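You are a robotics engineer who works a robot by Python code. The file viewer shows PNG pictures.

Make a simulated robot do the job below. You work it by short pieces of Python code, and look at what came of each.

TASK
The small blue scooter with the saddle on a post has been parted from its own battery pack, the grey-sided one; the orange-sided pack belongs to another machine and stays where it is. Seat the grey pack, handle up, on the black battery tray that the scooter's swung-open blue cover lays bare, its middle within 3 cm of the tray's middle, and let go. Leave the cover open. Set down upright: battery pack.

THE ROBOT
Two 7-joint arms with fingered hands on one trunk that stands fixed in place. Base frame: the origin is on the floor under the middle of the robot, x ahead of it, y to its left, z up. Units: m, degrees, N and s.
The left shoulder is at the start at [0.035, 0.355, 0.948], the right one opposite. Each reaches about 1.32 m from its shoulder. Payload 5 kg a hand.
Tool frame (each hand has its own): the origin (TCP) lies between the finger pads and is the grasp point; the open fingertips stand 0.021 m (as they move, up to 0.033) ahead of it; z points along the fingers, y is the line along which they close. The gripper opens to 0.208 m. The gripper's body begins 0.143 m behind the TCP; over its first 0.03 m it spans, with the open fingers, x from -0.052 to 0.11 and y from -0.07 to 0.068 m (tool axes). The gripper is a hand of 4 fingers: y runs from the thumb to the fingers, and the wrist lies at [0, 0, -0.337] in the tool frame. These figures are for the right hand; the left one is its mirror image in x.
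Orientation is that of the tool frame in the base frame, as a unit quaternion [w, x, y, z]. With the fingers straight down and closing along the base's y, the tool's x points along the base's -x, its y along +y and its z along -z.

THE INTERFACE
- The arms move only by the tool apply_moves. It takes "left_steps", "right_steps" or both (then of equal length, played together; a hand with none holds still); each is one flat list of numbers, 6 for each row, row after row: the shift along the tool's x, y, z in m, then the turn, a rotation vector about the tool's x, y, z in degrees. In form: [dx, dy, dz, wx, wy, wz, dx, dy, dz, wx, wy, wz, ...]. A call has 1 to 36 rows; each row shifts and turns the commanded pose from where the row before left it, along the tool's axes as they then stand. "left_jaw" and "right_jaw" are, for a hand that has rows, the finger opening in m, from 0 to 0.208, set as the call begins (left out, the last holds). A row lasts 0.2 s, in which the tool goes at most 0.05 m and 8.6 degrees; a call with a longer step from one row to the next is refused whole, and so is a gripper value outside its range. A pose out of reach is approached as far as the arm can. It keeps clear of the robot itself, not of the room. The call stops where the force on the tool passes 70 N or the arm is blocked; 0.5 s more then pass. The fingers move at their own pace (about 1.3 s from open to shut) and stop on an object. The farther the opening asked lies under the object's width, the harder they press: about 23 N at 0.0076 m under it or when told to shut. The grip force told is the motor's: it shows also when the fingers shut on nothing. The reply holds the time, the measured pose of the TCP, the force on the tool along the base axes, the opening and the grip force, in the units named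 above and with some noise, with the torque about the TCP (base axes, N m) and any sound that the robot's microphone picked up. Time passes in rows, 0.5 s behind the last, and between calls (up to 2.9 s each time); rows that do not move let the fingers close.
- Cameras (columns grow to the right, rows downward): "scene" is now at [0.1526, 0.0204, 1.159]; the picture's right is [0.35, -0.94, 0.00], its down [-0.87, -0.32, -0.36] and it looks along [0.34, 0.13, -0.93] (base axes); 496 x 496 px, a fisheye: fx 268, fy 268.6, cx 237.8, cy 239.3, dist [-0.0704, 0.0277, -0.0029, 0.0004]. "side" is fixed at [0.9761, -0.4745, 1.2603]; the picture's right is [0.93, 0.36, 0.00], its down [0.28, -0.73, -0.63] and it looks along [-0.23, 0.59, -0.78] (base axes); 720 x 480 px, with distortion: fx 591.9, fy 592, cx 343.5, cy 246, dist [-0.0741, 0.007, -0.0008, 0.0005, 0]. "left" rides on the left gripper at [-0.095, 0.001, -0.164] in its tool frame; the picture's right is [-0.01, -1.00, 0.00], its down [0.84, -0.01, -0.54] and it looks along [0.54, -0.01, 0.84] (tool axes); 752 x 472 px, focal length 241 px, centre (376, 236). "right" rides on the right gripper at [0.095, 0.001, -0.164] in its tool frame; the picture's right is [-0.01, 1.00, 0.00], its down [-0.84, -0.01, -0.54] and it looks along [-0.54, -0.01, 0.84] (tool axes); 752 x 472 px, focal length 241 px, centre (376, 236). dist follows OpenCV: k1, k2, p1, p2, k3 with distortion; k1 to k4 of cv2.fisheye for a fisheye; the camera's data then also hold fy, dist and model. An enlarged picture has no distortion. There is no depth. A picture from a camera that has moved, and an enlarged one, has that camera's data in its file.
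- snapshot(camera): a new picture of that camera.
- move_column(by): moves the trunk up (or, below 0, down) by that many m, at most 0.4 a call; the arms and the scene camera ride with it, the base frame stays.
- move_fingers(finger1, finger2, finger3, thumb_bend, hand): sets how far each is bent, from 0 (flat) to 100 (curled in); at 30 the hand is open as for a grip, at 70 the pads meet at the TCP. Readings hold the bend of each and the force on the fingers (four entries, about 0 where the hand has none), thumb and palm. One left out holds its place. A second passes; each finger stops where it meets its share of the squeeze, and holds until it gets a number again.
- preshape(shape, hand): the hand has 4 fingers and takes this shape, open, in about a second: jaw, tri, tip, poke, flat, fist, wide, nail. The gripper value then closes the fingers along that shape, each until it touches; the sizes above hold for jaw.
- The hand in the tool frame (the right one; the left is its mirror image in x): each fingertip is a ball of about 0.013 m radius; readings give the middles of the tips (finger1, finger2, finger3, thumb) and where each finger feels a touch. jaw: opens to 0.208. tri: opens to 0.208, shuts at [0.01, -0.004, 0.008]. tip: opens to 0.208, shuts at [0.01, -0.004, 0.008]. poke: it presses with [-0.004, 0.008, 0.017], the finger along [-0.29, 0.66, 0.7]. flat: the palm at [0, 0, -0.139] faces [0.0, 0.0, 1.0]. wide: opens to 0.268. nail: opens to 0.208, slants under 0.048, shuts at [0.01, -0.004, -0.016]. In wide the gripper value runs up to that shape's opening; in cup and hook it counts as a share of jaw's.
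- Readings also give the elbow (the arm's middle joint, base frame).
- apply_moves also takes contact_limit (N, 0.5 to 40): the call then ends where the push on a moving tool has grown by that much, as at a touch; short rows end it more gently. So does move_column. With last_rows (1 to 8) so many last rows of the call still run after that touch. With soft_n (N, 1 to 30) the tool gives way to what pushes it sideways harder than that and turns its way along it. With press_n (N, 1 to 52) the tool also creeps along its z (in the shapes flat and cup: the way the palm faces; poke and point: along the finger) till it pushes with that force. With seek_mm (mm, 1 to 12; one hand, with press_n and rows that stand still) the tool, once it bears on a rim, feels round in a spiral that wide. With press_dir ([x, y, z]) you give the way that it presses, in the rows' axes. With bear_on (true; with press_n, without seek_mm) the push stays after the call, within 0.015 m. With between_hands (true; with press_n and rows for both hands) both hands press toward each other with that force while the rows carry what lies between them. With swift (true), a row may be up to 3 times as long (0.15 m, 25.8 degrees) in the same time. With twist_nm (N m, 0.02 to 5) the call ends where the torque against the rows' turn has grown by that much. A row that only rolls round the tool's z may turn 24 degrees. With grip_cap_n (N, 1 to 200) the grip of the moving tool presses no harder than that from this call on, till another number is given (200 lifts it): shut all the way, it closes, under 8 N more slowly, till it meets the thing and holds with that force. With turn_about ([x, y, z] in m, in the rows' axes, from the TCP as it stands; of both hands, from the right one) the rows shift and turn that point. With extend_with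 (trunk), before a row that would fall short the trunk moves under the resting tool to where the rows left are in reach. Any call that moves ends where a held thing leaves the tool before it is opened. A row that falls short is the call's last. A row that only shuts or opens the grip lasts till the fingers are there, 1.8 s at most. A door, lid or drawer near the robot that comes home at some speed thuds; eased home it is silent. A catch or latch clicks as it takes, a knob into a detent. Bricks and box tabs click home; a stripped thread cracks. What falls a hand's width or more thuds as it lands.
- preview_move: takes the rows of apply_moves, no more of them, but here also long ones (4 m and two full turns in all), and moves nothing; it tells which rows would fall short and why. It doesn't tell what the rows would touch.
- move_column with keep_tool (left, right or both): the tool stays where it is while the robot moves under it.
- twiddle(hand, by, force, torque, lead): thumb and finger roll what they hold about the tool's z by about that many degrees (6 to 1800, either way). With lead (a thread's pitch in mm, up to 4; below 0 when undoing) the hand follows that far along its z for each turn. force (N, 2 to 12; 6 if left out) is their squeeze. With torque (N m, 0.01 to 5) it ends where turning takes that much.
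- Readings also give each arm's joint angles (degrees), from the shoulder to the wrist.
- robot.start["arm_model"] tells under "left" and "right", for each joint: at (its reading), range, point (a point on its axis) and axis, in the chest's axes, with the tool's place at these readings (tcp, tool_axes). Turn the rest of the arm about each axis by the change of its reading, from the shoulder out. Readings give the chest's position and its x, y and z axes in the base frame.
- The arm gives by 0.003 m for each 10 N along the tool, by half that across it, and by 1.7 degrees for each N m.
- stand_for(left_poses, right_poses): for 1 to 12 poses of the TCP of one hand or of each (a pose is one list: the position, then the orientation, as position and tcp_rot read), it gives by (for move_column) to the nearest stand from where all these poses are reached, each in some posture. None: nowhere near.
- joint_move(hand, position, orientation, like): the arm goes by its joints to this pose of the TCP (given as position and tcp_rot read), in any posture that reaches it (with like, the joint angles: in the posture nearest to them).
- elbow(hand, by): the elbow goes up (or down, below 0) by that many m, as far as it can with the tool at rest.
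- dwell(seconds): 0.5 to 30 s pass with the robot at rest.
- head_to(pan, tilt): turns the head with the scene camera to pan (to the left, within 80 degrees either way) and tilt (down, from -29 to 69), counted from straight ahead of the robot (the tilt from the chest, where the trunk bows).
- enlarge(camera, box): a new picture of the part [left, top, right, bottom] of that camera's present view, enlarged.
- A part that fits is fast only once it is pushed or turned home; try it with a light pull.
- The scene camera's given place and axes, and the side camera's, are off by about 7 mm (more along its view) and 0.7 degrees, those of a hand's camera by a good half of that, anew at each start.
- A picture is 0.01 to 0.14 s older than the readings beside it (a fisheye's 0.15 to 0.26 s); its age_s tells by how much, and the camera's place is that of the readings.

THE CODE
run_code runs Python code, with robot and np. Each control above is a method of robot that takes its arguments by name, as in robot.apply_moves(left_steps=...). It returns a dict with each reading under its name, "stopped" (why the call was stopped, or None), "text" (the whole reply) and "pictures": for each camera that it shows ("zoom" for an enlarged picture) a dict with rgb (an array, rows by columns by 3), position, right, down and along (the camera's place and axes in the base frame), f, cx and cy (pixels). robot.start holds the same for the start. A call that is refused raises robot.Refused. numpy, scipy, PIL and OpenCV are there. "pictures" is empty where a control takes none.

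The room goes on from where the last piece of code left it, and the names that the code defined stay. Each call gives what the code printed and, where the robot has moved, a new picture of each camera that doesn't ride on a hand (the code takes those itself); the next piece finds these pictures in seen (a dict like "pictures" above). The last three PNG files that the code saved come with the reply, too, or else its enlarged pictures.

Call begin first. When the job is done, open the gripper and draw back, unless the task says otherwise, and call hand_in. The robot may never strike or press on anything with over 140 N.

Request:
begin()

```text
The code runs in /workdir/runs/start0.
time: 0.0
left_position: [0.4387, 0.5129, 0.4107]
left_tcp_rot: [0.001, -0.202, 0.979, 0.0]
left_force: [0.9, 0.1, -0.3]
left_ft_torque: [-0.01, -0.01, 0.0]
left_gripper_width: 0.2078
left_gripper_force: 0.1
left_shape: jaw
left_bend: [30.0, 30.0, 30.0, 30.0]
left_finger forces: [0.1, 0.0, 0.1, 0.0, 0.0, 0.1]
left_fingertips: [[-0.0291, 0.1173, 0.0082], [0.0289, 0.1165, 0.0084], [0.0292, -0.118, 0.0084], [-0.0286, -0.1173, 0.0082]]
left_joint angles: [4.0, 63.6, -15.6, 130.7, -119.5, 96.5, -23.8]
left_elbow: [0.0729, 0.8053, 0.7119]
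right_position: [0.7787, -0.0, 0.5101]
right_tcp_rot: [0.0, -0.202, 0.979, 0.0]
right_force: [-0.1, 0.1, -0.7]
right_ft_torque: [0.02, 0.02, -0.04]
right_gripper_width: 0.2079
right_gripper_force: 0.1
right_shape: jaw
right_bend: [30.0, 30.0, 30.0, 30.0]
right_finger forces: [0.1, 0.0, 0.0, 0.1, 0.0, 0.0]
right_fingertips: [[0.0288, 0.1159, 0.0085], [-0.0306, 0.1163, 0.0088], [-0.0294, -0.1165, 0.0092], [0.0288, -0.1167, 0.0084]]
right_joint angles: [74.0, 7.9, -71.4, 73.5, -113.2, 98.8, 127.2]
right_elbow: [0.5171, -0.3904, 0.787]
trunk travel left (down, up): [-0.327, 0.294]
chest position: [0.0152, -0.0001, 0.9491]
chest axes: [[0.9981, 0.0, -0.0611], [0.0, 1.0, 0.0], [0.0611, 0.0, 0.9981]]
head pan, tilt: [20.3, 68.8]
at 0 s; pictures: scene, side
```

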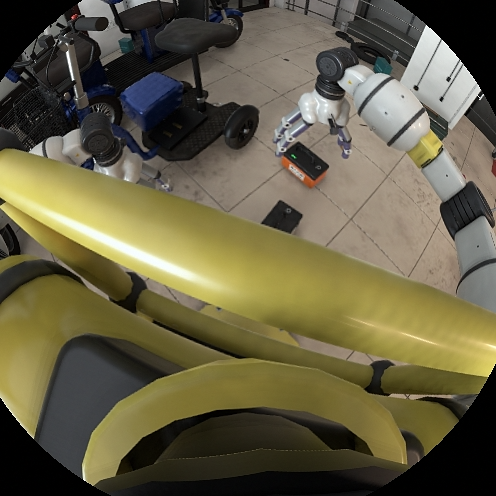

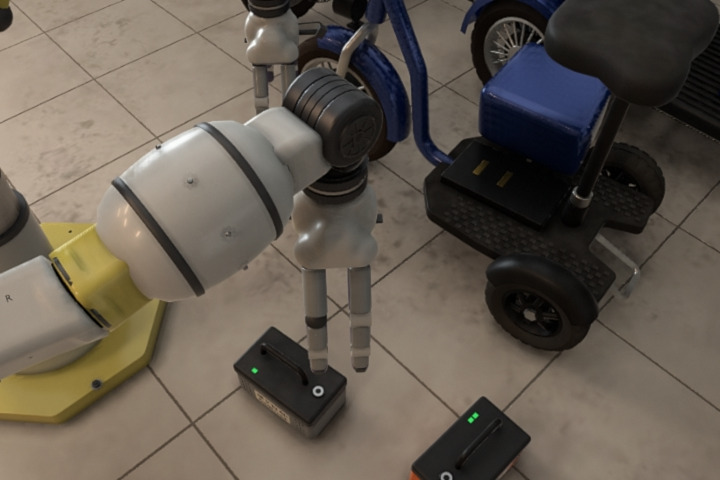

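```python
from PIL import Image
import cv2, json
print(robot.start.keys())
for k,v in robot.start['pictures'].items():
    print(k,{a:b for a,b in v.items() if a!='rgb'})
print(robot.start['arm_model'])
def save(p,name,scale=1):
    im=Image.fromarray(p['rgb'])
    if scale!=1: im=im.resize((int(im.width*scale),int(im.height*scale)),Image.LANCZOS)
    im.save(name)
r=robot.snapshot(camera='right'); R0=r['pictures']['right']; save(R0,'r0.png',2)
r=robot.snapshot(camera='left'); L0=r['pictures']['left']; save(L0,'l0.png',2)
r=robot.enlarge(camera='side',box=[400,20,680,300]); Z0=r['pictures']['zoom']; save(Z0,'z0.png')
print({a:b for a,b in Z0.items() if a!='rgb'},Z0['rgb'].shape)
print({a:b for a,b in R0.items() if a!='rgb'})
```

```text
dict_keys(['stopped', 'text', 'time', 'left_position', 'left_tcp_rot', 'left_force', 'left_ft_torque', 'left_gripper_width', 'left_gripper_force', 'left_shape', 'left_bend', 'left_finger forces', 'left_fingertips', 'left_joint angles', 'left_elbow', 'right_position', 'right_tcp_rot', 'right_force', 'right_ft_torque', 'right_gripper_width', 'right_gripper_force', 'right_shape', 'right_bend', 'right_finger forces', 'right_fingertips', 'right_joint angles', 'right_elbow', 'trunk travel left (down, up)', 'chest position', 'chest axes', 'head pan, tilt', 'pictures', 'arm_model'])
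scene {'position': array([0.1526, 0.0204, 1.159 ]), 'right': array([ 0.3469, -0.9379,  0.    ]), 'down': array([-0.8741, -0.3233, -0.3624]), 'along': array([ 0.3399,  0.1257, -0.932 ]), 'f': 268.0, 'cx': 237.8, 'cy': 239.3, 'fy': 268.6, 'dist': array([-0.0704,  0.0277, -0.0029,  0.0004]), 'model': 'fisheye', 'age_s': 0.24}
right {'position': array([ 0.6918, -0.0355,  0.6748]), 'right': array([-0.3853,  0.9228,  0.001 ]), 'down': array([0.778 , 0.3242, 0.5382]), 'along': array([ 0.4964,  0.2081, -0.8428]), 'f': 241.4, 'cx': 376.0, 'cy': 236.0, 'age_s': 0.03}
left {'position': array([0.5251, 0.5513, 0.5754]), 'right': array([ 4.098e-01, -9.121e-01,  3.000e-04]), 'down': array([-0.769 , -0.3453,  0.5379]), 'along': array([-0.4906, -0.2207, -0.843 ]), 'f': 241.4, 'cx': 376.0, 'cy': 236.0, 'age_s': 0.043}
side {'position': array([ 0.9761, -0.4745,  1.2603]), 'right': array([0.9339, 0.3575, 0.    ]), 'down': array([ 0.2778, -0.7255, -0.6297]), 'along': array([-0.2251,  0.5881, -0.7768]), 'f': 591.9, 'cx': 343.5, 'cy': 246.0, 'fy': 592.0, 'dist': array([-0.0741,  0.007 , -0.0008,  0.0005,  0.    ]), 'model': 'radial', 'age_s': 0.083}
{'left': {'at': [4.0, 63.62, -15.63, 130.72, -119.46, 96.51, -23.77], 'range': [[-66.0, 170.0], [-23.0, 147.0], [-147.0, 147.0], [2.0, 144.0], [-164.0, 164.0], [-115.0, 115.0], [-172.0, 172.0]], 'point': [[0.02, 0.2686, 0.0], [0.02, 0.3553, 0.0], [0.0247, 0.4923, -0.0678], [0.0722, 0.8074, -0.2324], [0.2052, 0.7281, -0.2253], [0.4357, 0.5121, -0.1749], [0.4391, 0.5121, -0.2298]], 'axis': [[0.0, -1.0, 0.0], [0.9976, 0.0, 0.0698], [-0.031, -0.8958, 0.4433], [-0.2085, -0.428, -0.8794], [-0.7206, 0.6752, -0.1577], [0.6783, 0.7336, 0.0414], [-0.061, 0.0, 0.9981]], 'slides': [False, False, False, False, False, False, False], 'tcp': [0.4563, 0.5121, -0.5114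], 'tool_axes': [[-0.9159, -0.3975, -0.056], [-0.3967, 0.9176, -0.0243], [0.061, 0.0, -0.9981]]}, 'right': {'at': [74.05, 7.89, -71.36, 73.51, -113.23, 98.84, 127.2], 'range': [[-66.0, 170.0], [-23.0, 147.0], [-147.0, 147.0], [2.0, 144.0], [-164.0, 164.0], [-115.0, 115.0], [-172.0, 172.0]], 'point': [[0.02, -0.2686, 0.0], [0.02, -0.3553, 0.0], [0.1656, -0.3763, -0.0416], [0.5133, -0.3904, -0.1286], [0.6164, -0.2755, -0.1136], [0.7681, -0.0001, -0.055], [0.7715, -0.0001, -0.1099]], 'axis': [[0.0, -1.0, 0.0], [-0.2748, 0.0, -0.9615], [0.9524, -0.1372, -0.2722], [0.2182, -0.3166, 0.9231], [0.4744, 0.861, 0.1832], [-0.8698, 0.4905, -0.0534], [0.0613, 0.0, -0.9981]], 'slides': [False, False, False, False, False, False, False], 'tcp': [0.7888, -0.0001, -0.3915], 'tool_axes': [[-0.9159, -0.3975, -0.0562], [-0.3967, 0.9176, -0.0243], [0.0613, 0.0, -0.9981]]}}
{'position': array([ 0.9761, -0.4745,  1.2603]), 'right': array([0.9339, 0.3575, 0.    ]), 'down': array([ 0.2778, -0.7255, -0.6297]), 'along': array([-0.2251,  0.5881, -0.7768]), 'f': 986.7, 'cx': 62.6, 'cy': 389.5, 'age_s': 0.083} (482, 720, 3)
{'position': array([ 0.6918, -0.0355,  0.6748]), 'right': array([-0.3853,  0.9228,  0.001 ]), 'down': array([0.778 , 0.3242, 0.5382]), 'along': array([ 0.4964,  0.2081, -0.8428]), 'f': 241.4, 'cx': 376.0, 'cy': 236.0, 'age_s': 0.03}
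at 0 s; pictures: r0.png, l0.png, z0.png
```

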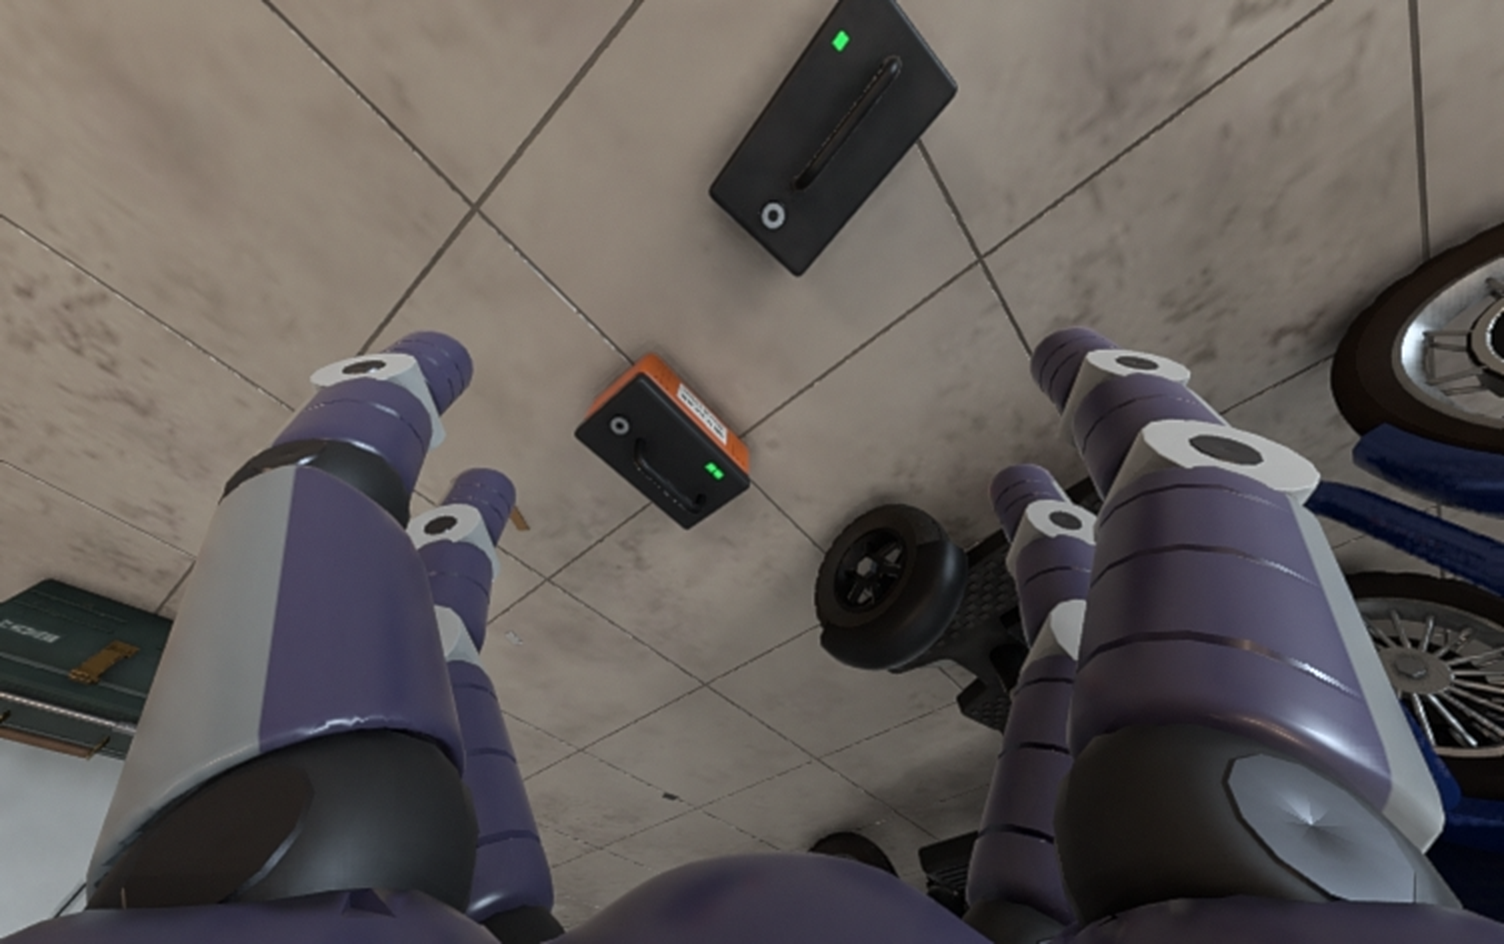

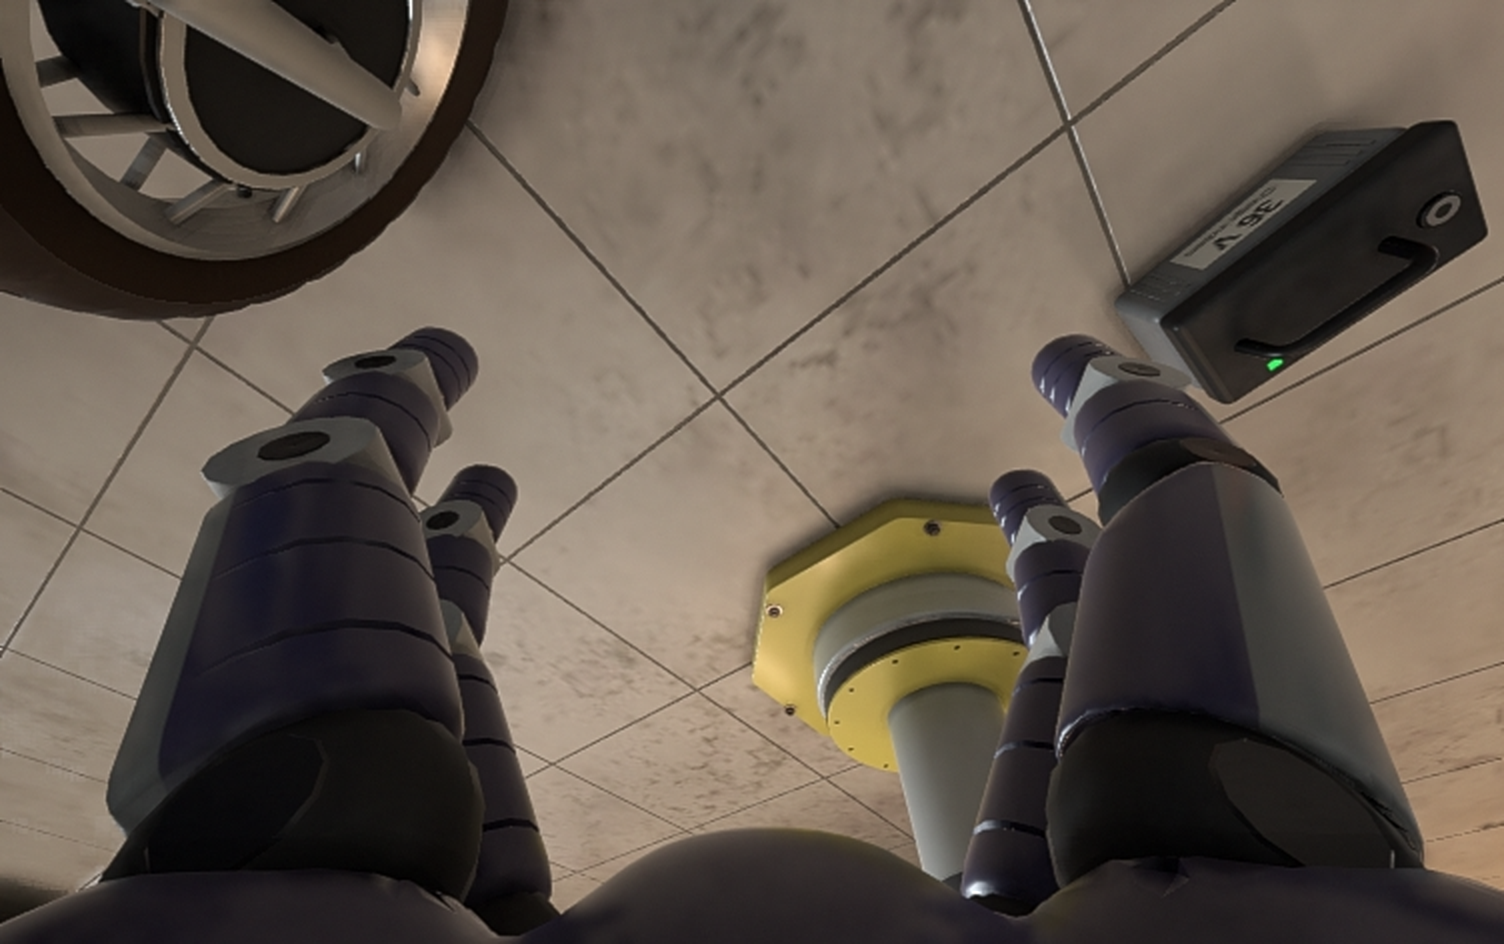

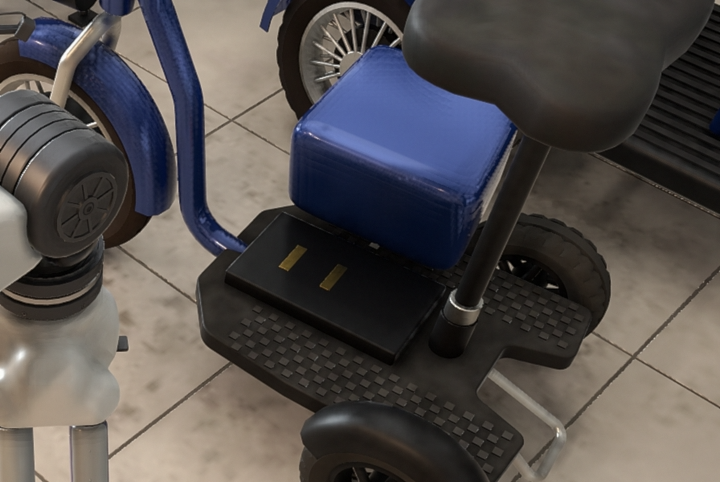

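```python
r=robot.enlarge(camera='scene',box=[110,10,270,170]); Z1=r['pictures']['zoom']; save(Z1,'z1.png')
r=robot.enlarge(camera='side',box=[220,315,370,445]); Z2=r['pictures']['zoom']; save(Z2,'z2.png')
r=robot.enlarge(camera='side',box=[425,120,605,240]); Z3=r['pictures']['zoom']; save(Z3,'z3.png')
for Z in (Z1,Z2,Z3): print({a:b for a,b in Z.items() if a!='rgb'},Z['rgb'].shape)
```

```text
{'position': array([0.1526, 0.0204, 1.159 ]), 'right': array([ 0.3469, -0.9379,  0.    ]), 'down': array([-0.8741, -0.3233, -0.3624]), 'along': array([ 0.3399,  0.1257, -0.932 ]), 'f': 423.2, 'cx': 380.9, 'cy': 608.6, 'age_s': 0.24} (496, 496, 3)
{'position': array([ 0.9761, -0.4745,  1.2603]), 'right': array([0.9339, 0.3575, 0.    ]), 'down': array([ 0.2778, -0.7255, -0.6297]), 'along': array([-0.2251,  0.5881, -0.7768]), 'f': 2154.4, 'cx': 539.0, 'cy': -251.6, 'age_s': 0.083} (482, 720, 3)
{'position': array([ 0.9761, -0.4745,  1.2603]), 'right': array([0.9339, 0.3575, 0.    ]), 'down': array([ 0.2778, -0.7255, -0.6297]), 'along': array([-0.2251,  0.5881, -0.7768]), 'f': 2311.2, 'cx': -318.7, 'cy': 502.7, 'age_s': 0.083} (482, 720, 3)
at 0 s; pictures: z1.png, z2.png, z3.png
```

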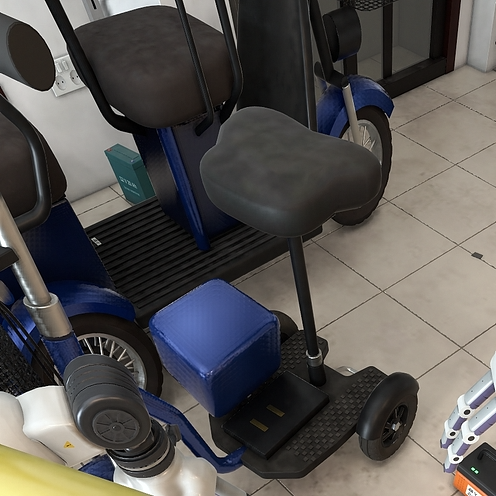

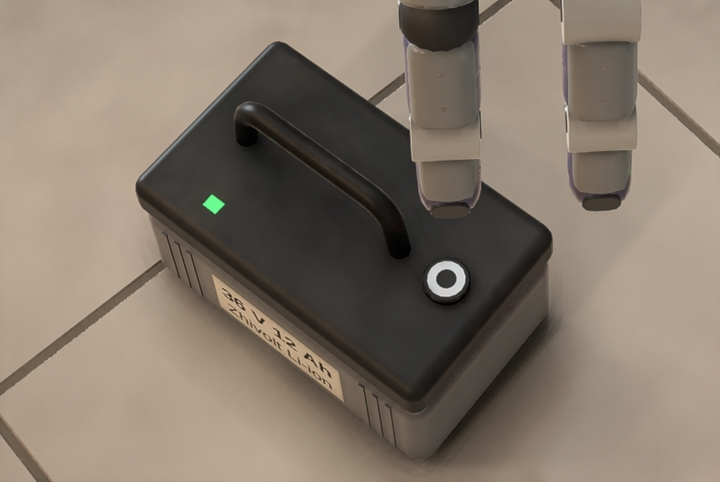

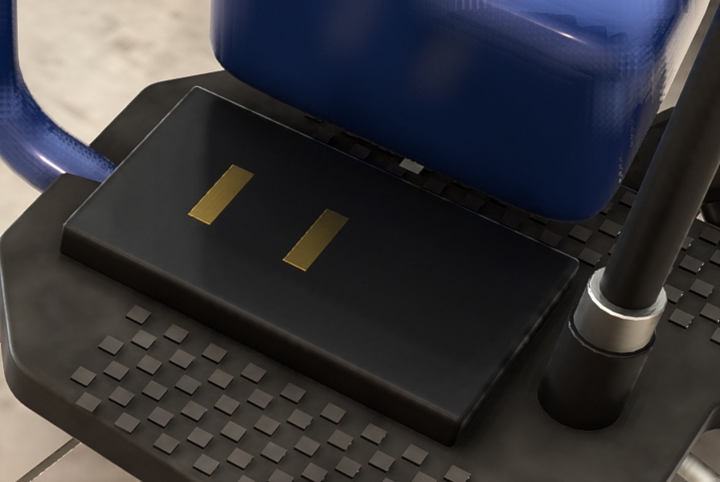

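```python
from scipy.spatial.transform import Rotation as Rot
np.set_printoptions(precision=4,suppress=True)
def ray(p,u,v,s=1):
    if s!=1: u=(u+.5)/s-.5; v=(v+.5)/s-.5
    x=(u-p['cx'])/p['f']; y=(v-p['cy'])/p.get('fy',p['f'])
    if 'dist' in p:
        K=np.array([[p['f'],0,p['cx']],[0,p['fy'],p['cy']],[0,0,1.]])
        pt=np.array([[[u,v]]],float)
        x,y=(cv2.fisheye.undistortPoints(pt,K,p['dist']) if p['model']=='fisheye' else cv2.undistortPoints(pt,K,p['dist'])).ravel()
    d=x*p['right']+y*p['down']+p['along']
    return np.array(p['position']),d/np.linalg.norm(d)
def tri(*rs):
    A=np.zeros((3,3));b=np.zeros(3)
    for o,d in rs:
        M=np.eye(3)-np.outer(d,d);A+=M;b+=M@o
    x=np.linalg.solve(A,b)
    return x,np.array([np.linalg.norm(np.cross(x-o,d)) for o,d in rs])
def onz(r,z):
    o,d=r; return o+d*(z-o[2])/d[2]
def proj(p,X,s=1):
    v=np.array(X)-p['position']; c=np.array([v@p['right'],v@p['down'],v@p['along']])
    if 'dist' in p:
        K=np.array([[p['f'],0,p['cx']],[0,p['fy'],p['cy']],[0,0,1.]])
        if p['model']=='fisheye': uv=cv2.fisheye.projectPoints(c.reshape(1,1,3),np.zeros(3),np.zeros(3),K,p['dist'])[0].ravel()
        else: uv=cv2.projectPoints(c.reshape(1,1,3),np.zeros(3),np.zeros(3),K,p['dist'])[0].ravel()
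    else: uv=np.array([p['cx']+p['f']*c[0]/c[2],p['cy']+p['f']*c[1]/c[2]])
    return (uv+.5)*s-.5
print('lock',tri(ray(Z2,446,279),ray(R0,773,215,2),ray(L0,1441,210,2)))
print('led',tri(ray(Z2,213,204),ray(R0,840,41,2),ray(L0,1274,364,2)))
print('C',tri(ray(Z2,415,405),ray(R0,709,192,2),ray(L0,1488,235,2)))
print('B',tri(ray(Z2,553,238),ray(R0,797,277,2),ray(L0,1455,122,2)))
print('A',tri(ray(Z2,277,40),ray(R0,958,90,2),ray(L0,1172,322,2)))
print('D',tri(ray(Z2,136,188),ray(L0,1228,403,2)))
print('handle', tri(ray(Z2,250,110),ray(R0,893,63,2),ray(L0,1272,349,2)),tri(ray(Z2,385,205),ray(R0,805,178,2),ray(L0,1425,260,2)))
print('tray contacts',tri(ray(Z3,221,194),ray(Z1,259,424)),tri(ray(Z3,316,239),ray(Z1,275,410)))
print('tray corner',tri(ray(Z3,63,226),ray(Z1,266,453)),tri(ray(Z3,460,420),ray(Z1,329,398)),tri(ray(Z3,579,262),ray(Z1,286,371)),tri(ray(Z3,196,87),ray(Z1,223,425)))
```

```text
lock (array([0.7306, 0.0065, 0.1131]), array([0.0049, 0.0081, 0.0034]))
led (array([0.5833, 0.0043, 0.1098]), array([0.0045, 0.0069, 0.0025]))
C (array([ 0.7394, -0.0633,  0.1033]), array([0.0054, 0.0092, 0.0039]))
B (array([0.7764, 0.056 , 0.1046]), array([0.0055, 0.0075, 0.0021]))
A (array([0.5698, 0.1236, 0.1009]), array([0.0026, 0.0073, 0.0051]))
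D (array([0.5374, 0.0025, 0.1031]), array([0.0001, 0.0001]))
handle (array([0.5865, 0.0529, 0.1395]), array([0.0055, 0.0098, 0.0047])) (array([0.6885, 0.0199, 0.1488]), array([0.0056, 0.008 , 0.0027]))
tray contacts (array([0.909 , 0.6752, 0.22  ]), array([0.0031, 0.0031])) (array([0.9745, 0.6564, 0.2188]), array([0.0037, 0.0037]))
tray corner (array([0.8211, 0.6099, 0.2205]), array([0.0027, 0.0027])) (array([1.0833, 0.5348, 0.2124]), array([0.0085, 0.0085])) (array([1.1337, 0.697 , 0.2151]), array([0.0054, 0.0054])) (array([0.8701, 0.771 , 0.2203]), array([0.0037, 0.0037]))
at 0 s; pictures: none, as the robot has not moved
```

```python
r=robot.head_to(pan=40,tilt=25); print(r['text'])
r=robot.snapshot(camera='scene'); S1=r['pictures']['scene']; save(S1,'s1.png',2)
r=robot.enlarge(camera='scene',box=[100,150,340,390]); Z4=r['pictures']['zoom']; save(Z4,'z4.png',2)
r=robot.snapshot(camera='side'); D1=r['pictures']['side']; save(D1,'d1.png',2)
```

```text
time: 1.5
left_position: [0.4387, 0.5129, 0.4107]
left_tcp_rot: [0.001, -0.202, 0.979, 0.0]
left_force: [0.1, 0.2, 0.0]
left_ft_torque: [0.0, -0.01, -0.01]
left_gripper_width: 0.2078
left_gripper_force: 0.1
left_shape: jaw
left_bend: [30.0, 30.0, 30.0, 30.0]
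left_finger forces: [0.0, 0.0, 0.0, 0.0, 0.0, 0.0]
left_fingertips: [[-0.0291, 0.1173, 0.0082], [0.0289, 0.1165, 0.0084], [0.0292, -0.118, 0.0084], [-0.0286, -0.1173, 0.0082]]
left_joint angles: [4.0, 63.6, -15.6, 130.7, -119.5, 96.5, -23.8]
left_elbow: [0.0729, 0.8053, 0.7119]
right_position: [0.7787, -0.0, 0.51]
right_tcp_rot: [0.0, -0.202, 0.979, 0.0]
right_force: [-0.3, 0.2, 0.3]
right_ft_torque: [0.01, -0.01, 0.0]
right_gripper_width: 0.2079
right_gripper_force: 0.0
right_shape: jaw
right_bend: [30.0, 30.0, 30.0, 30.0]
right_finger forces: [0.1, 0.0, 0.1, 0.1, 0.0, 0.1]
right_fingertips: [[0.0288, 0.1159, 0.0085], [-0.0306, 0.1163, 0.0088], [-0.0294, -0.1165, 0.0092], [0.0288, -0.1167, 0.0084]]
right_joint angles: [74.0, 7.9, -71.4, 73.5, -113.2, 98.8, 127.2]
right_elbow: [0.5171, -0.3904, 0.787]
trunk travel left (down, up): [-0.327, 0.294]
chest position: [0.0152, -0.0001, 0.9491]
chest axes: [[0.9981, 0.0, -0.0612], [0.0, 1.0, 0.0], [0.0612, 0.0, 0.9981]]
head pan, tilt: [40.0, 25.0]
at 2 s; pictures: scene, side, s1.png, z4.png, d1.png
```

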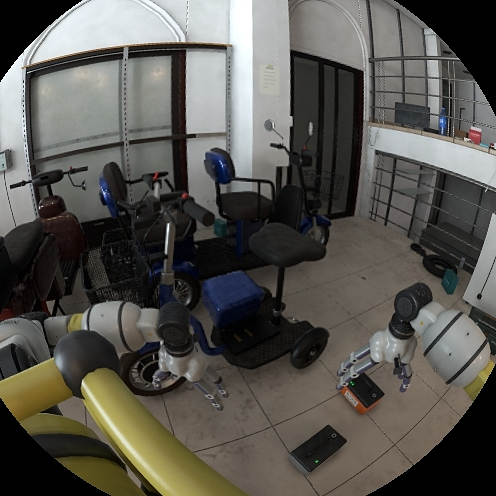

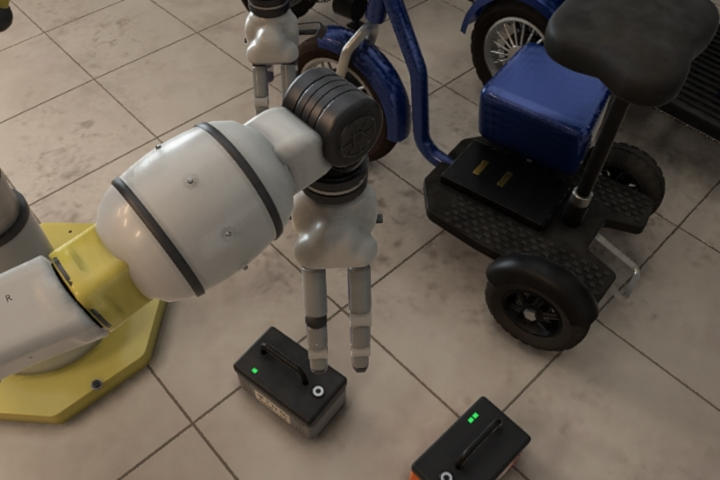

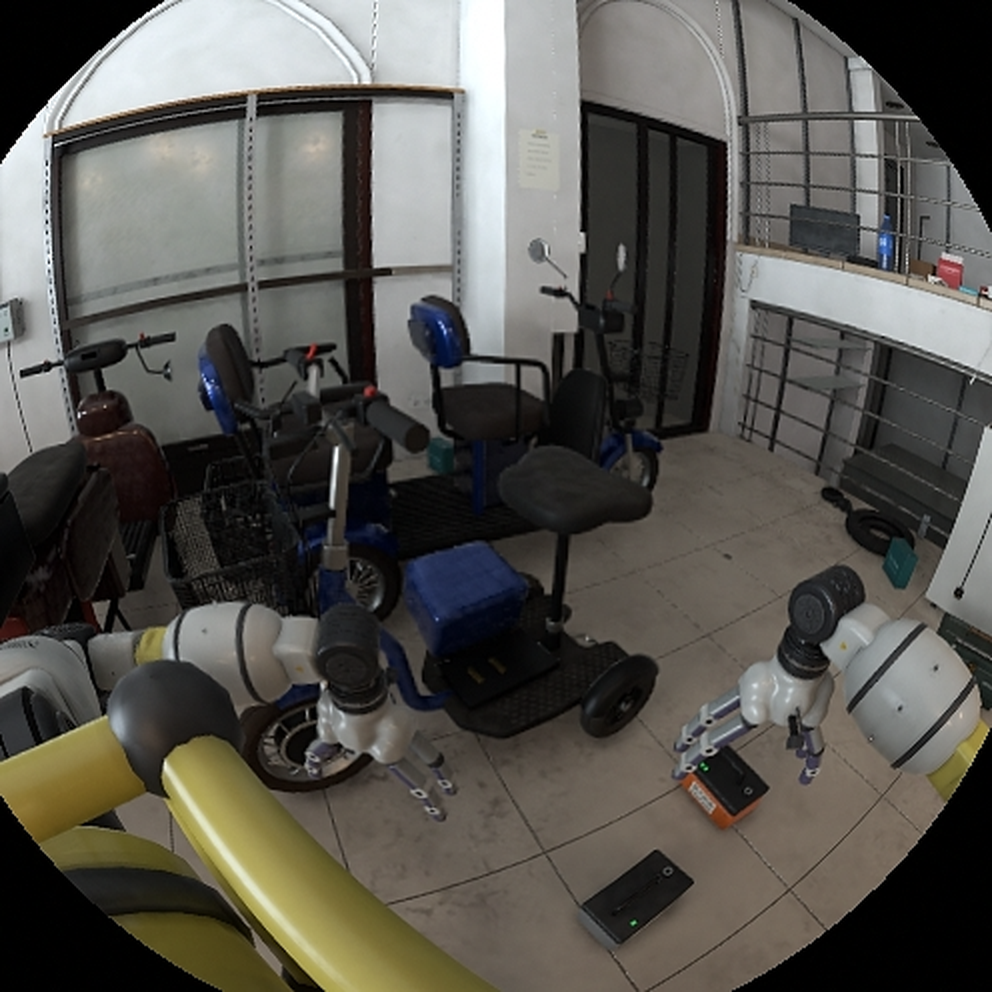

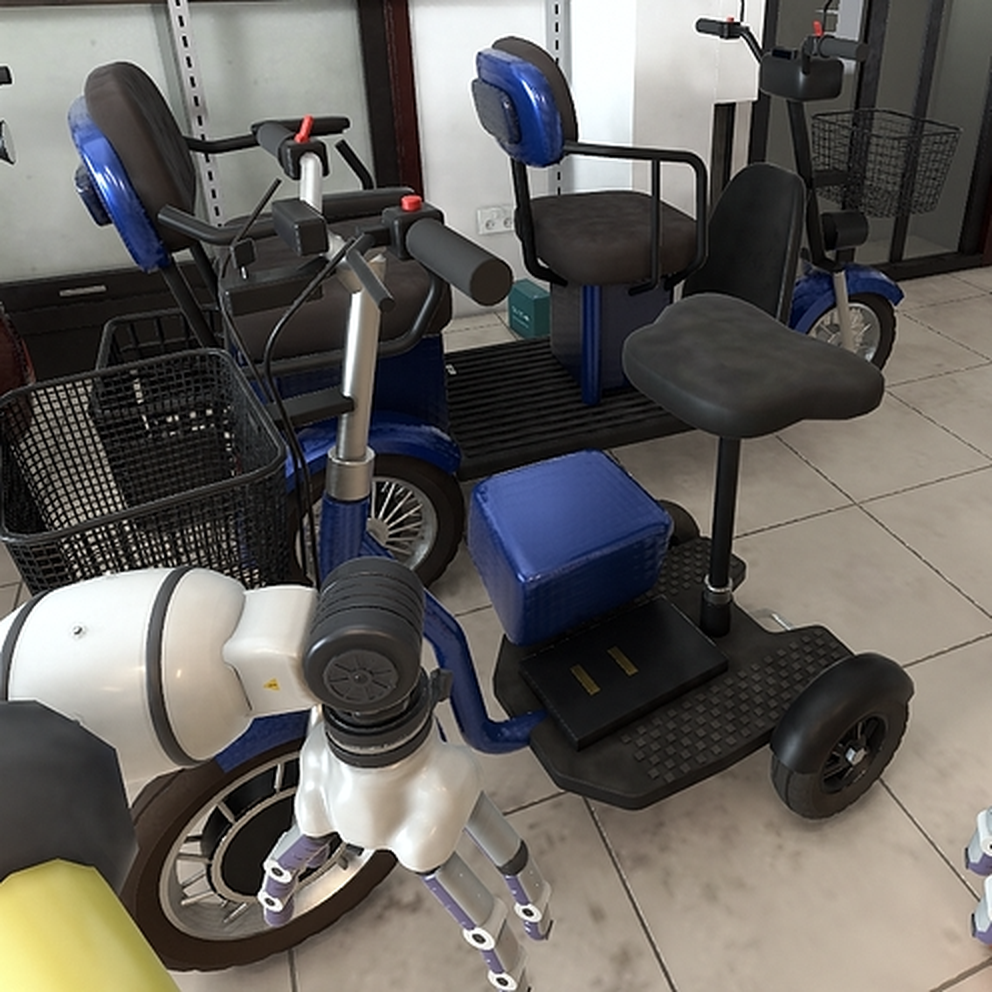

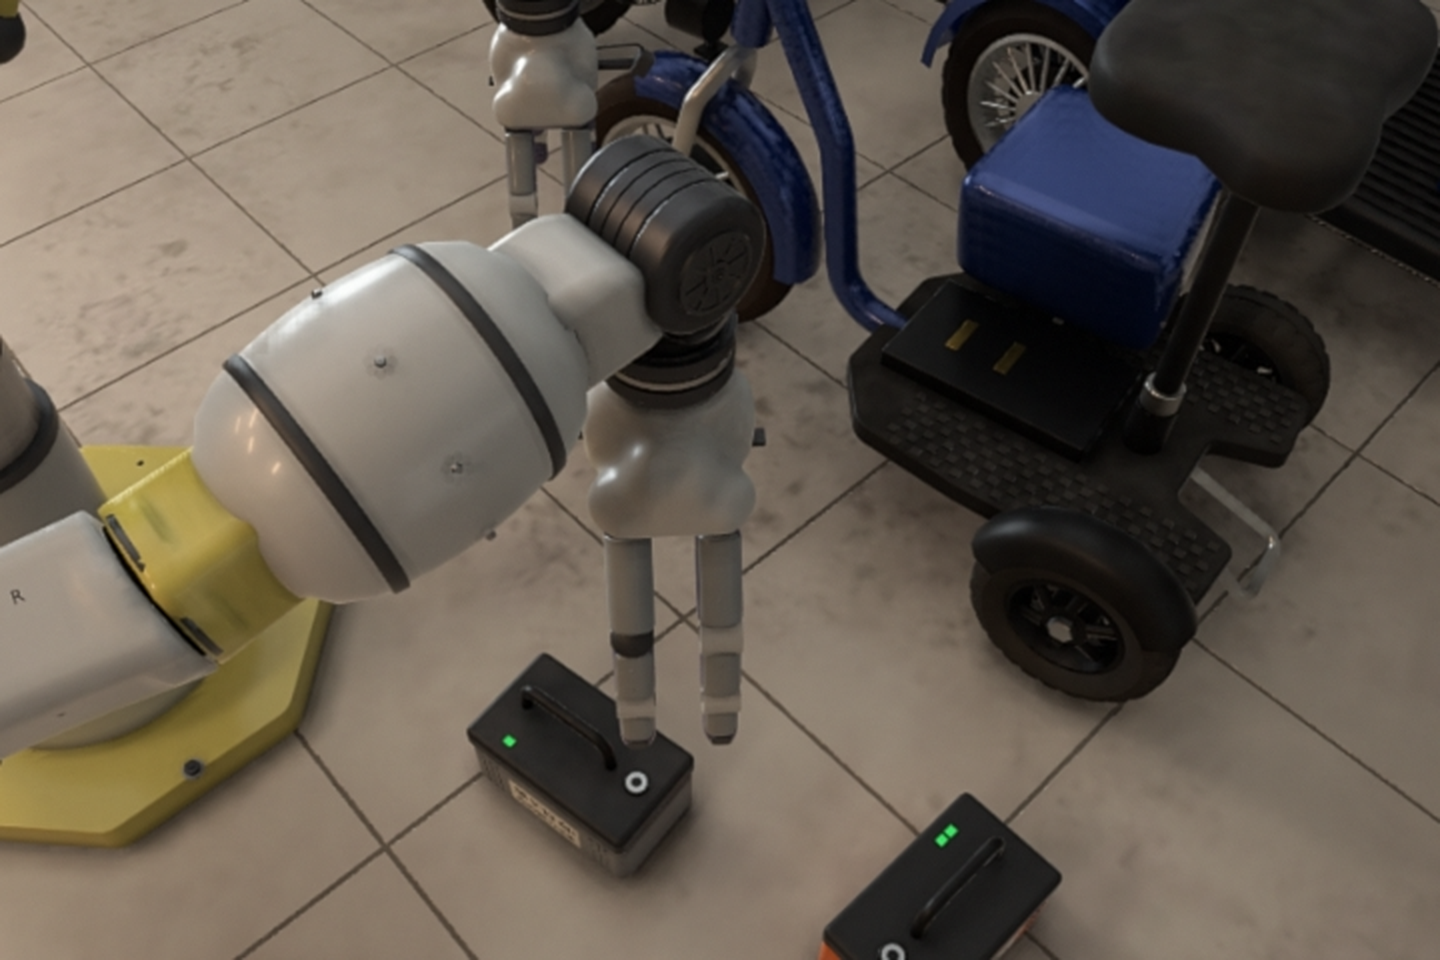

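```python
ax=np.array([0.961,-0.276,0]); lat=np.array([0.276,0.961,0]); T=np.array([0.977,0.653,0.217])
def onplane(r,p0,n):
    o,d=r; return o+d*((p0-o)@n)/(d@n)
def loc(X): v=X-T; return np.array([v@ax,v@lat,X[2]])
def rep(n,X): print(n,X,'loc',loc(X))
print(Z4['position'])
rep('post base',onplane(ray(Z4,714,625,2),T,lat)); rep('post base',onplane(ray(D1,1148,435,2),T,lat))
rep('post top',onplane(ray(Z4,730,437,2),T,lat)); rep('post top',onplane(ray(D1,1240,200,2),T,lat))
rep('nose',onplane(ray(Z4,628,350,2),T,lat)); rep('nose',onplane(ray(D1,1095,70,2),T,lat))
print('nose',tri(ray(Z4,628,350,2),ray(D1,1095,70,2)))
print('seat rear left',tri(ray(Z4,880,385,2),ray(D1,1310,190,2)))
rep('stem',onplane(ray(Z4,350,460,2),T,lat)); rep('stem top',onplane(ray(Z4,365,265,2),T,lat)); rep('bar mid',onplane(ray(Z4,335,225,2),T,lat))
for n,a,b in [('cover near top front',(520,580),(968,183)),('cover near top rear',(670,522),(1170,262)),('cover far front',(472,490),(1062,88)),('cover low front',(515,640),(962,265))]:
    X,e=tri(ray(Z4,*a,2),ray(D1,*b,2)); rep(n,X); print(e)
for z in (0.9,0.95,1.0):
    rep('grip end',onz(ray(Z4,490,282,2),z)); rep('far grip end',onz(ray(Z4,262,132,2),z))
print(tri(ray(Z4,490,282,2),ray(Z1,35,60)))
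def quat(R): q=Rot.from_matrix(R).as_quat(); return [q[3],q[0],q[1],q[2]]
def Rdown(yaw):  # yaw of -x tool axis
    return Rot.from_euler('z',yaw,degrees=True).as_matrix()@np.diag([-1,1,-1.])
for yaw in (-17,163):
    P=[[0.655,0.03,0.13]+quat(Rdown(yaw)),[0.977,0.653,0.35]+quat(Rdown(yaw))]
    for h in ('left','right'):
        for pp in (P[:1],P[1:],P):
            print(yaw,h,len(pp),robot.stand_for(**{h+'_poses':pp})['text'])
```

```text
[0.1736 0.0639 1.2225]
post base [1.1472 0.6041 0.206 ] loc [0.177 0.    0.206]
post base [1.1571 0.6013 0.2102] loc [ 0.1873 -0.      0.2102]
post top [1.1483 0.6038 0.5648] loc [0.1782 0.     0.5648]
post top [1.1475 0.604  0.5518] loc [0.1774 0.     0.5518]
nose [0.9642 0.6567 0.7569] loc [-0.0133 -0.      0.7569]
nose [0.9774 0.6529 0.6275] loc [0.0004 0.     0.6275]
nose (array([0.9855, 0.6517, 0.6914]), array([0.0558, 0.0558]))
seat rear left (array([1.1622, 0.4022, 0.7104]), array([0.0025, 0.0025]))
stem [0.6112 0.7581 0.7242] loc [-0.3806  0.      0.7242]
stem top [0.6501 0.7469 0.9357] loc [-0.3401  0.      0.9357]
bar mid [0.6264 0.7537 0.9807] loc [-0.3647  0.      0.9807]
cover near top front [0.8692 0.7699 0.3851] loc [-0.1359  0.0826  0.3851]
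[0.0034 0.0034]
cover near top rear [1.1147 0.6801 0.3993] loc [0.1248 0.064  0.3993]
[0.0034 0.0034]
cover far front [0.9439 0.9478 0.4277] loc [-0.1131  0.2742  0.4277]
[0.0004 0.0004]
cover low front [0.8829 0.7995 0.2393] loc [-0.1309  0.1148  0.2393]
[0.006 0.006]
grip end [0.7611 0.6876 0.9   ] loc [-0.217  -0.0263  0.9   ]
far grip end [1.0439 1.5914 0.9   ] loc [-0.1947  0.9203  0.9   ]
grip end [0.67   0.5909 0.95  ] loc [-0.2779 -0.1444  0.95  ]
far grip end [0.909  1.3546 0.95  ] loc [-0.259   0.6555  0.95  ]
grip end [0.5789 0.4942 1.    ] loc [-0.3387 -0.2625  1.    ]
far grip end [0.774  1.1178 1.    ] loc [-0.3233  0.3906  1.    ]
(array([0.6247, 0.5419, 0.9752]), array([0.0007, 0.0007]))
-17 left 1 by: -0.1
-17 left 1 by: -0.3
-17 left 2 by: None
-17 right 1 by: -0.2
-17 right 1 by: None
-17 right 2 by: None
163 left 1 by: -0.1
163 left 1 by: -0.3
163 left 2 by: -0.3
163 right 1 by: -0.2
163 right 1 by: None
163 right 2 by: None
at 2 s; pictures: scene, side
```

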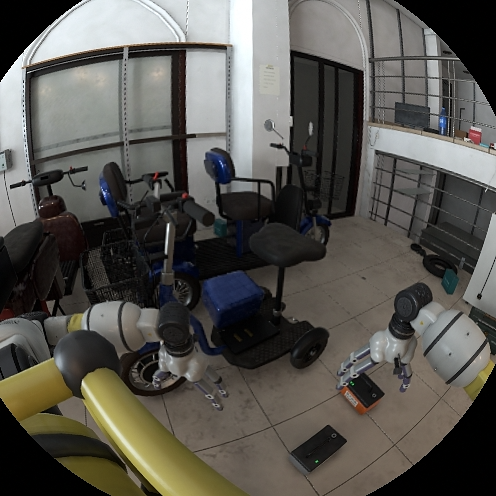

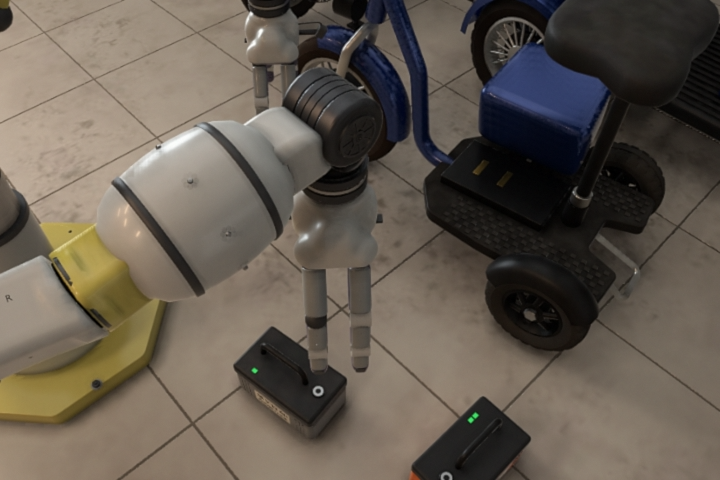

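```python
ST={}
def upd(r):
    ST.update({k:v for k,v in r.items() if k not in('pictures',)}); return r
upd(robot.dwell(seconds=0.5))
def q2R(q): return Rot.from_quat([q[1],q[2],q[3],q[0]]).as_matrix()
def pose(h): return np.array(ST[h+'_position']),q2R(ST[h+'_tcp_rot'])
def rows_to(p0,R0_,p1,R1,step=0.03,ang=6,n=None):
    rv=Rot.from_matrix(R0_.T@R1).as_rotvec(); d=np.array(p1)-p0
    if n is None: n=max(1,int(np.ceil(max(np.linalg.norm(d)/step,np.degrees(np.linalg.norm(rv))/ang))))
    rows=[];R=R0_.copy();dR=Rot.from_rotvec(rv/n).as_matrix()
    for i in range(n):
        rows.append(list(R.T@d/n)+list(np.degrees(rv/n))); R=R@dR
    return rows
def flat(rows): return [float(x) for r in rows for x in r]
def show(h):
    p,R=pose(h)
    print(h,'stop:',ST['stopped'],'p',p,'z',R[:,2],'x',R[:,0],'F',ST[h+'_force'],'Tq',ST[h+'_ft_torque'],'w',ST[h+'_gripper_width'],ST[h+'_gripper_force'],'\n   q',ST[h+'_joint angles'],'elb',ST[h+'_elbow'],'chest',ST['chest position'])
def go(h,p1,R1=None,step=0.03,ang=6,**kw):
    p0,R0_=pose(h)
    if R1 is None: R1=R0_
    rows=rows_to(p0,R0_,p1,R1,step,ang)
    for i in range(0,len(rows),36):
        r=upd(robot.apply_moves(**{h+'_steps':flat(rows[i:i+36])},**kw))
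        if r['stopped']: break
    show(h); return r
def prev(h,p1,R1=None):
    p0,R0_=pose(h)
    if R1 is None: R1=R0_
    rows=rows_to(p0,R0_,p1,R1,0.04,8)
    if len(rows)>36: rows=rows_to(p0,R0_,p1,R1,n=36)
    r=robot.preview_move(**{h+'_steps':flat(rows)}); print(r['text']); return r
def snap(c,name=None,s=2):
    p=robot.snapshot(camera=c)['pictures'][c]
    if name: save(p,name,s)
    return p
def zoom(c,box,name=None,s=1):
    p=robot.enlarge(camera=c,box=[int(b) for b in box])['pictures']['zoom']
    if name: save(p,name,s)
    return p
def Ry(a): return Rot.from_euler('y',a,degrees=True).as_matrix()
def Rx(a): return Rot.from_euler('x',a,degrees=True).as_matrix()
Rr=Rdown(65)@Ry(-25)
print(Rr)
prev('right',[0.86,0.05,0.52],Rr)
Rr2=Rdown(-17)
prev('right',[0.62,0.03,0.40],Rr2)
```

```text
[[-0.383  -0.9063  0.1786]
 [-0.8214  0.4226  0.383 ]
 [-0.4226  0.     -0.9063]]
every row is in reach
right fingertips at the last pose, as now bent (base frame): [[0.745, 0.079, 0.5], [0.768, 0.126, 0.525], [0.978, 0.029, 0.525], [0.957, -0.02, 0.501]]
every row is in reach
right fingertips at the last pose, as now bent (base frame): [[0.626, 0.149, 0.392], [0.682, 0.132, 0.392], [0.614, -0.09, 0.392], [0.558, -0.074, 0.393]]
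at 2 s; pictures: scene, side
```

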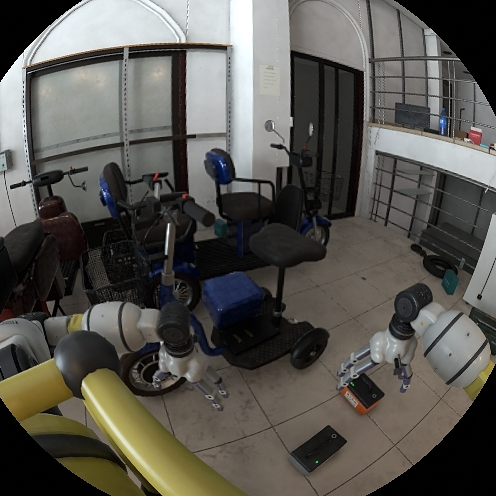

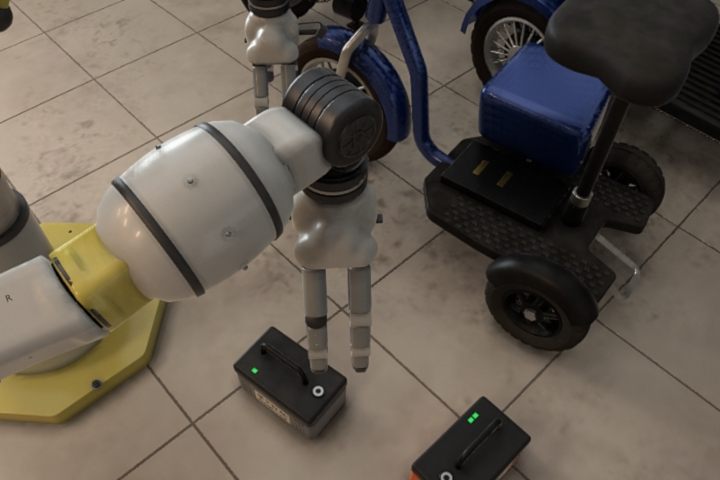

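```python
Rr=Rdown(70)@Ry(-55)
prev('right',[0.86,0.15,0.58],Rr)
go('right',[0.86,0.15,0.58],Rr)
R1=snap('right','r1.png')
```

```text
every row is in reach
right fingertips at the last pose, as now bent (base frame): [[0.748, 0.181, 0.552], [0.759, 0.212, 0.599], [0.977, 0.133, 0.599], [0.966, 0.101, 0.552]]
right stop: None p [0.859  0.1516 0.5821] z [ 0.2748  0.7703 -0.5754] x [-0.1965 -0.5409 -0.8178] F [0.1, -0.4, 0.8] Tq [0.02, 0.02, 0.01] w 0.2079 0.2 
   q [61.5, 16.1, -61.2, 81.5, -105.9, 49.3, 68.6] elb [0.4712, -0.4677, 0.6995] chest [0.0152, -0.0001, 0.9491]
at 5 s; pictures: scene, side, r1.png
```

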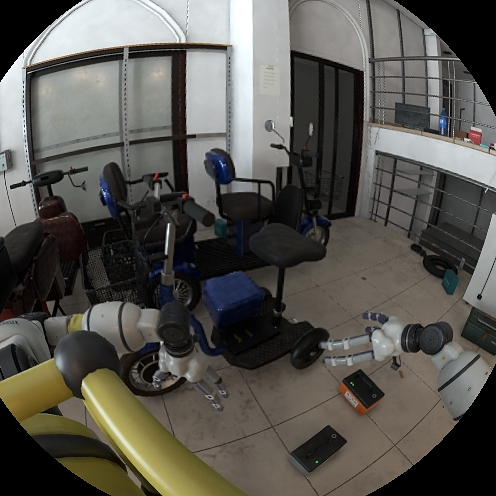

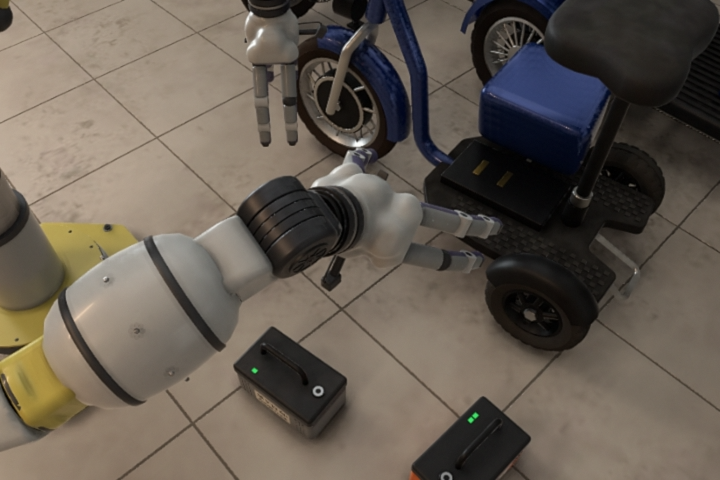

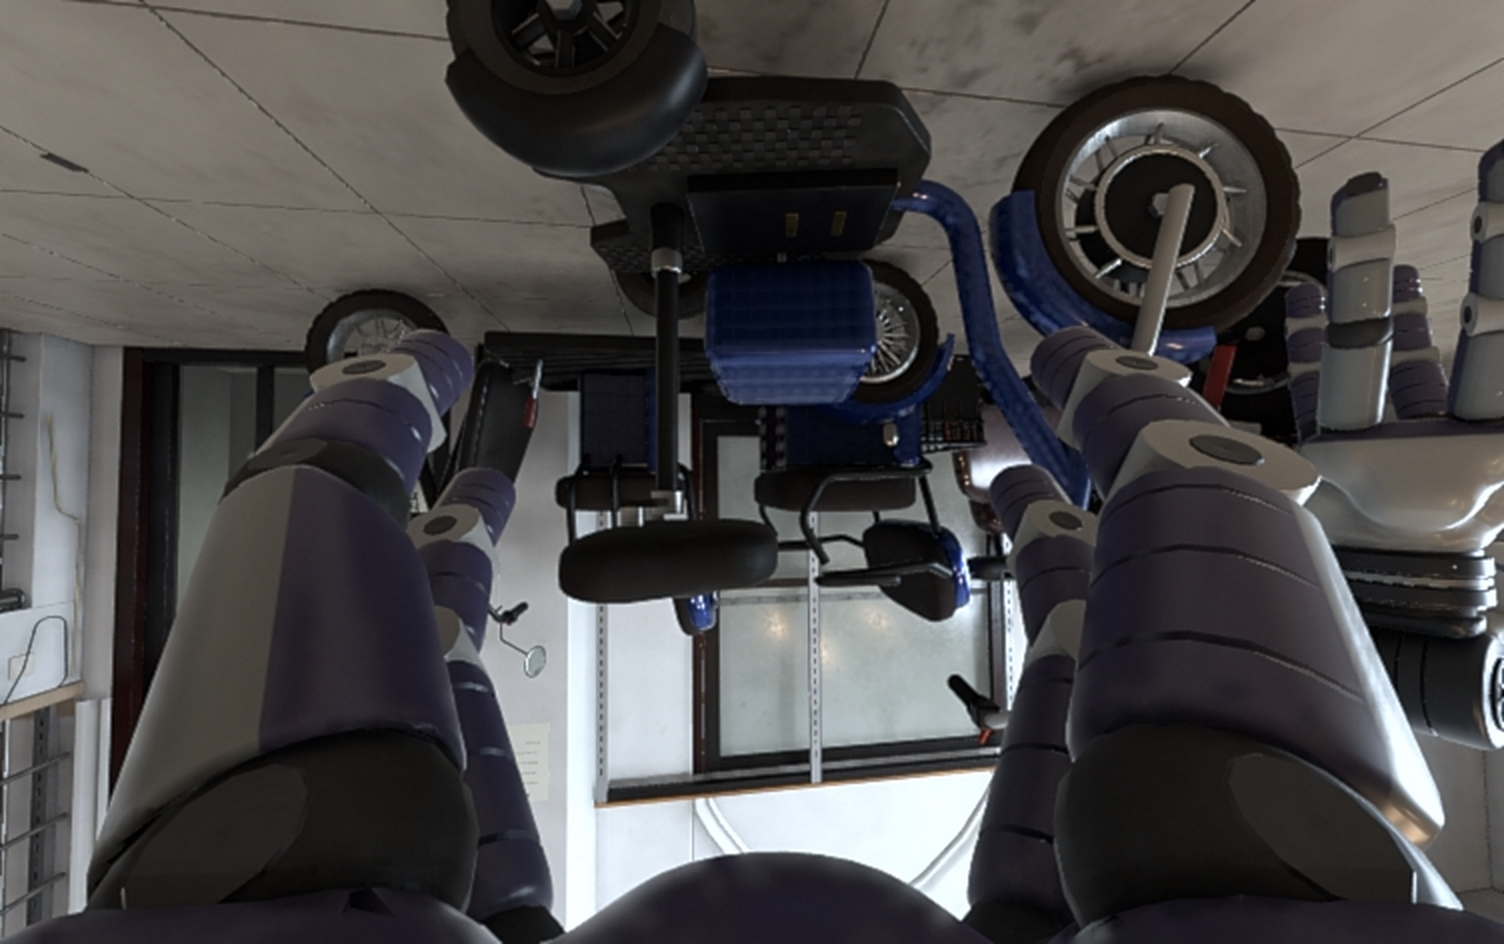

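```python
Z5=zoom('right',[320,70,480,170],'z5.png',2)
Z6=zoom('right',[260,220,420,320],'z6.png',2)
print(R1['position'])
for n,uv in [('nose',(778,550)),('nose bottom',(750,521)),('nose top',(760,584)),('rear',(559,570))]:
    rep(n,onplane(ray(R1,*uv,2),T,lat))
```

```text
[ 0.7948 -0.0254  0.5972]
nose [1.0023 0.6457 0.6782] loc [ 0.0263 -0.      0.6782]
nose bottom [1.0408 0.6347 0.6361] loc [0.0663 0.     0.6361]
nose top [1.028  0.6384 0.7269] loc [0.053  0.     0.7269]
rear [1.3159 0.5557 0.7062] loc [ 0.3525 -0.      0.7062]
at 5 s; pictures: z5.png, z6.png
```

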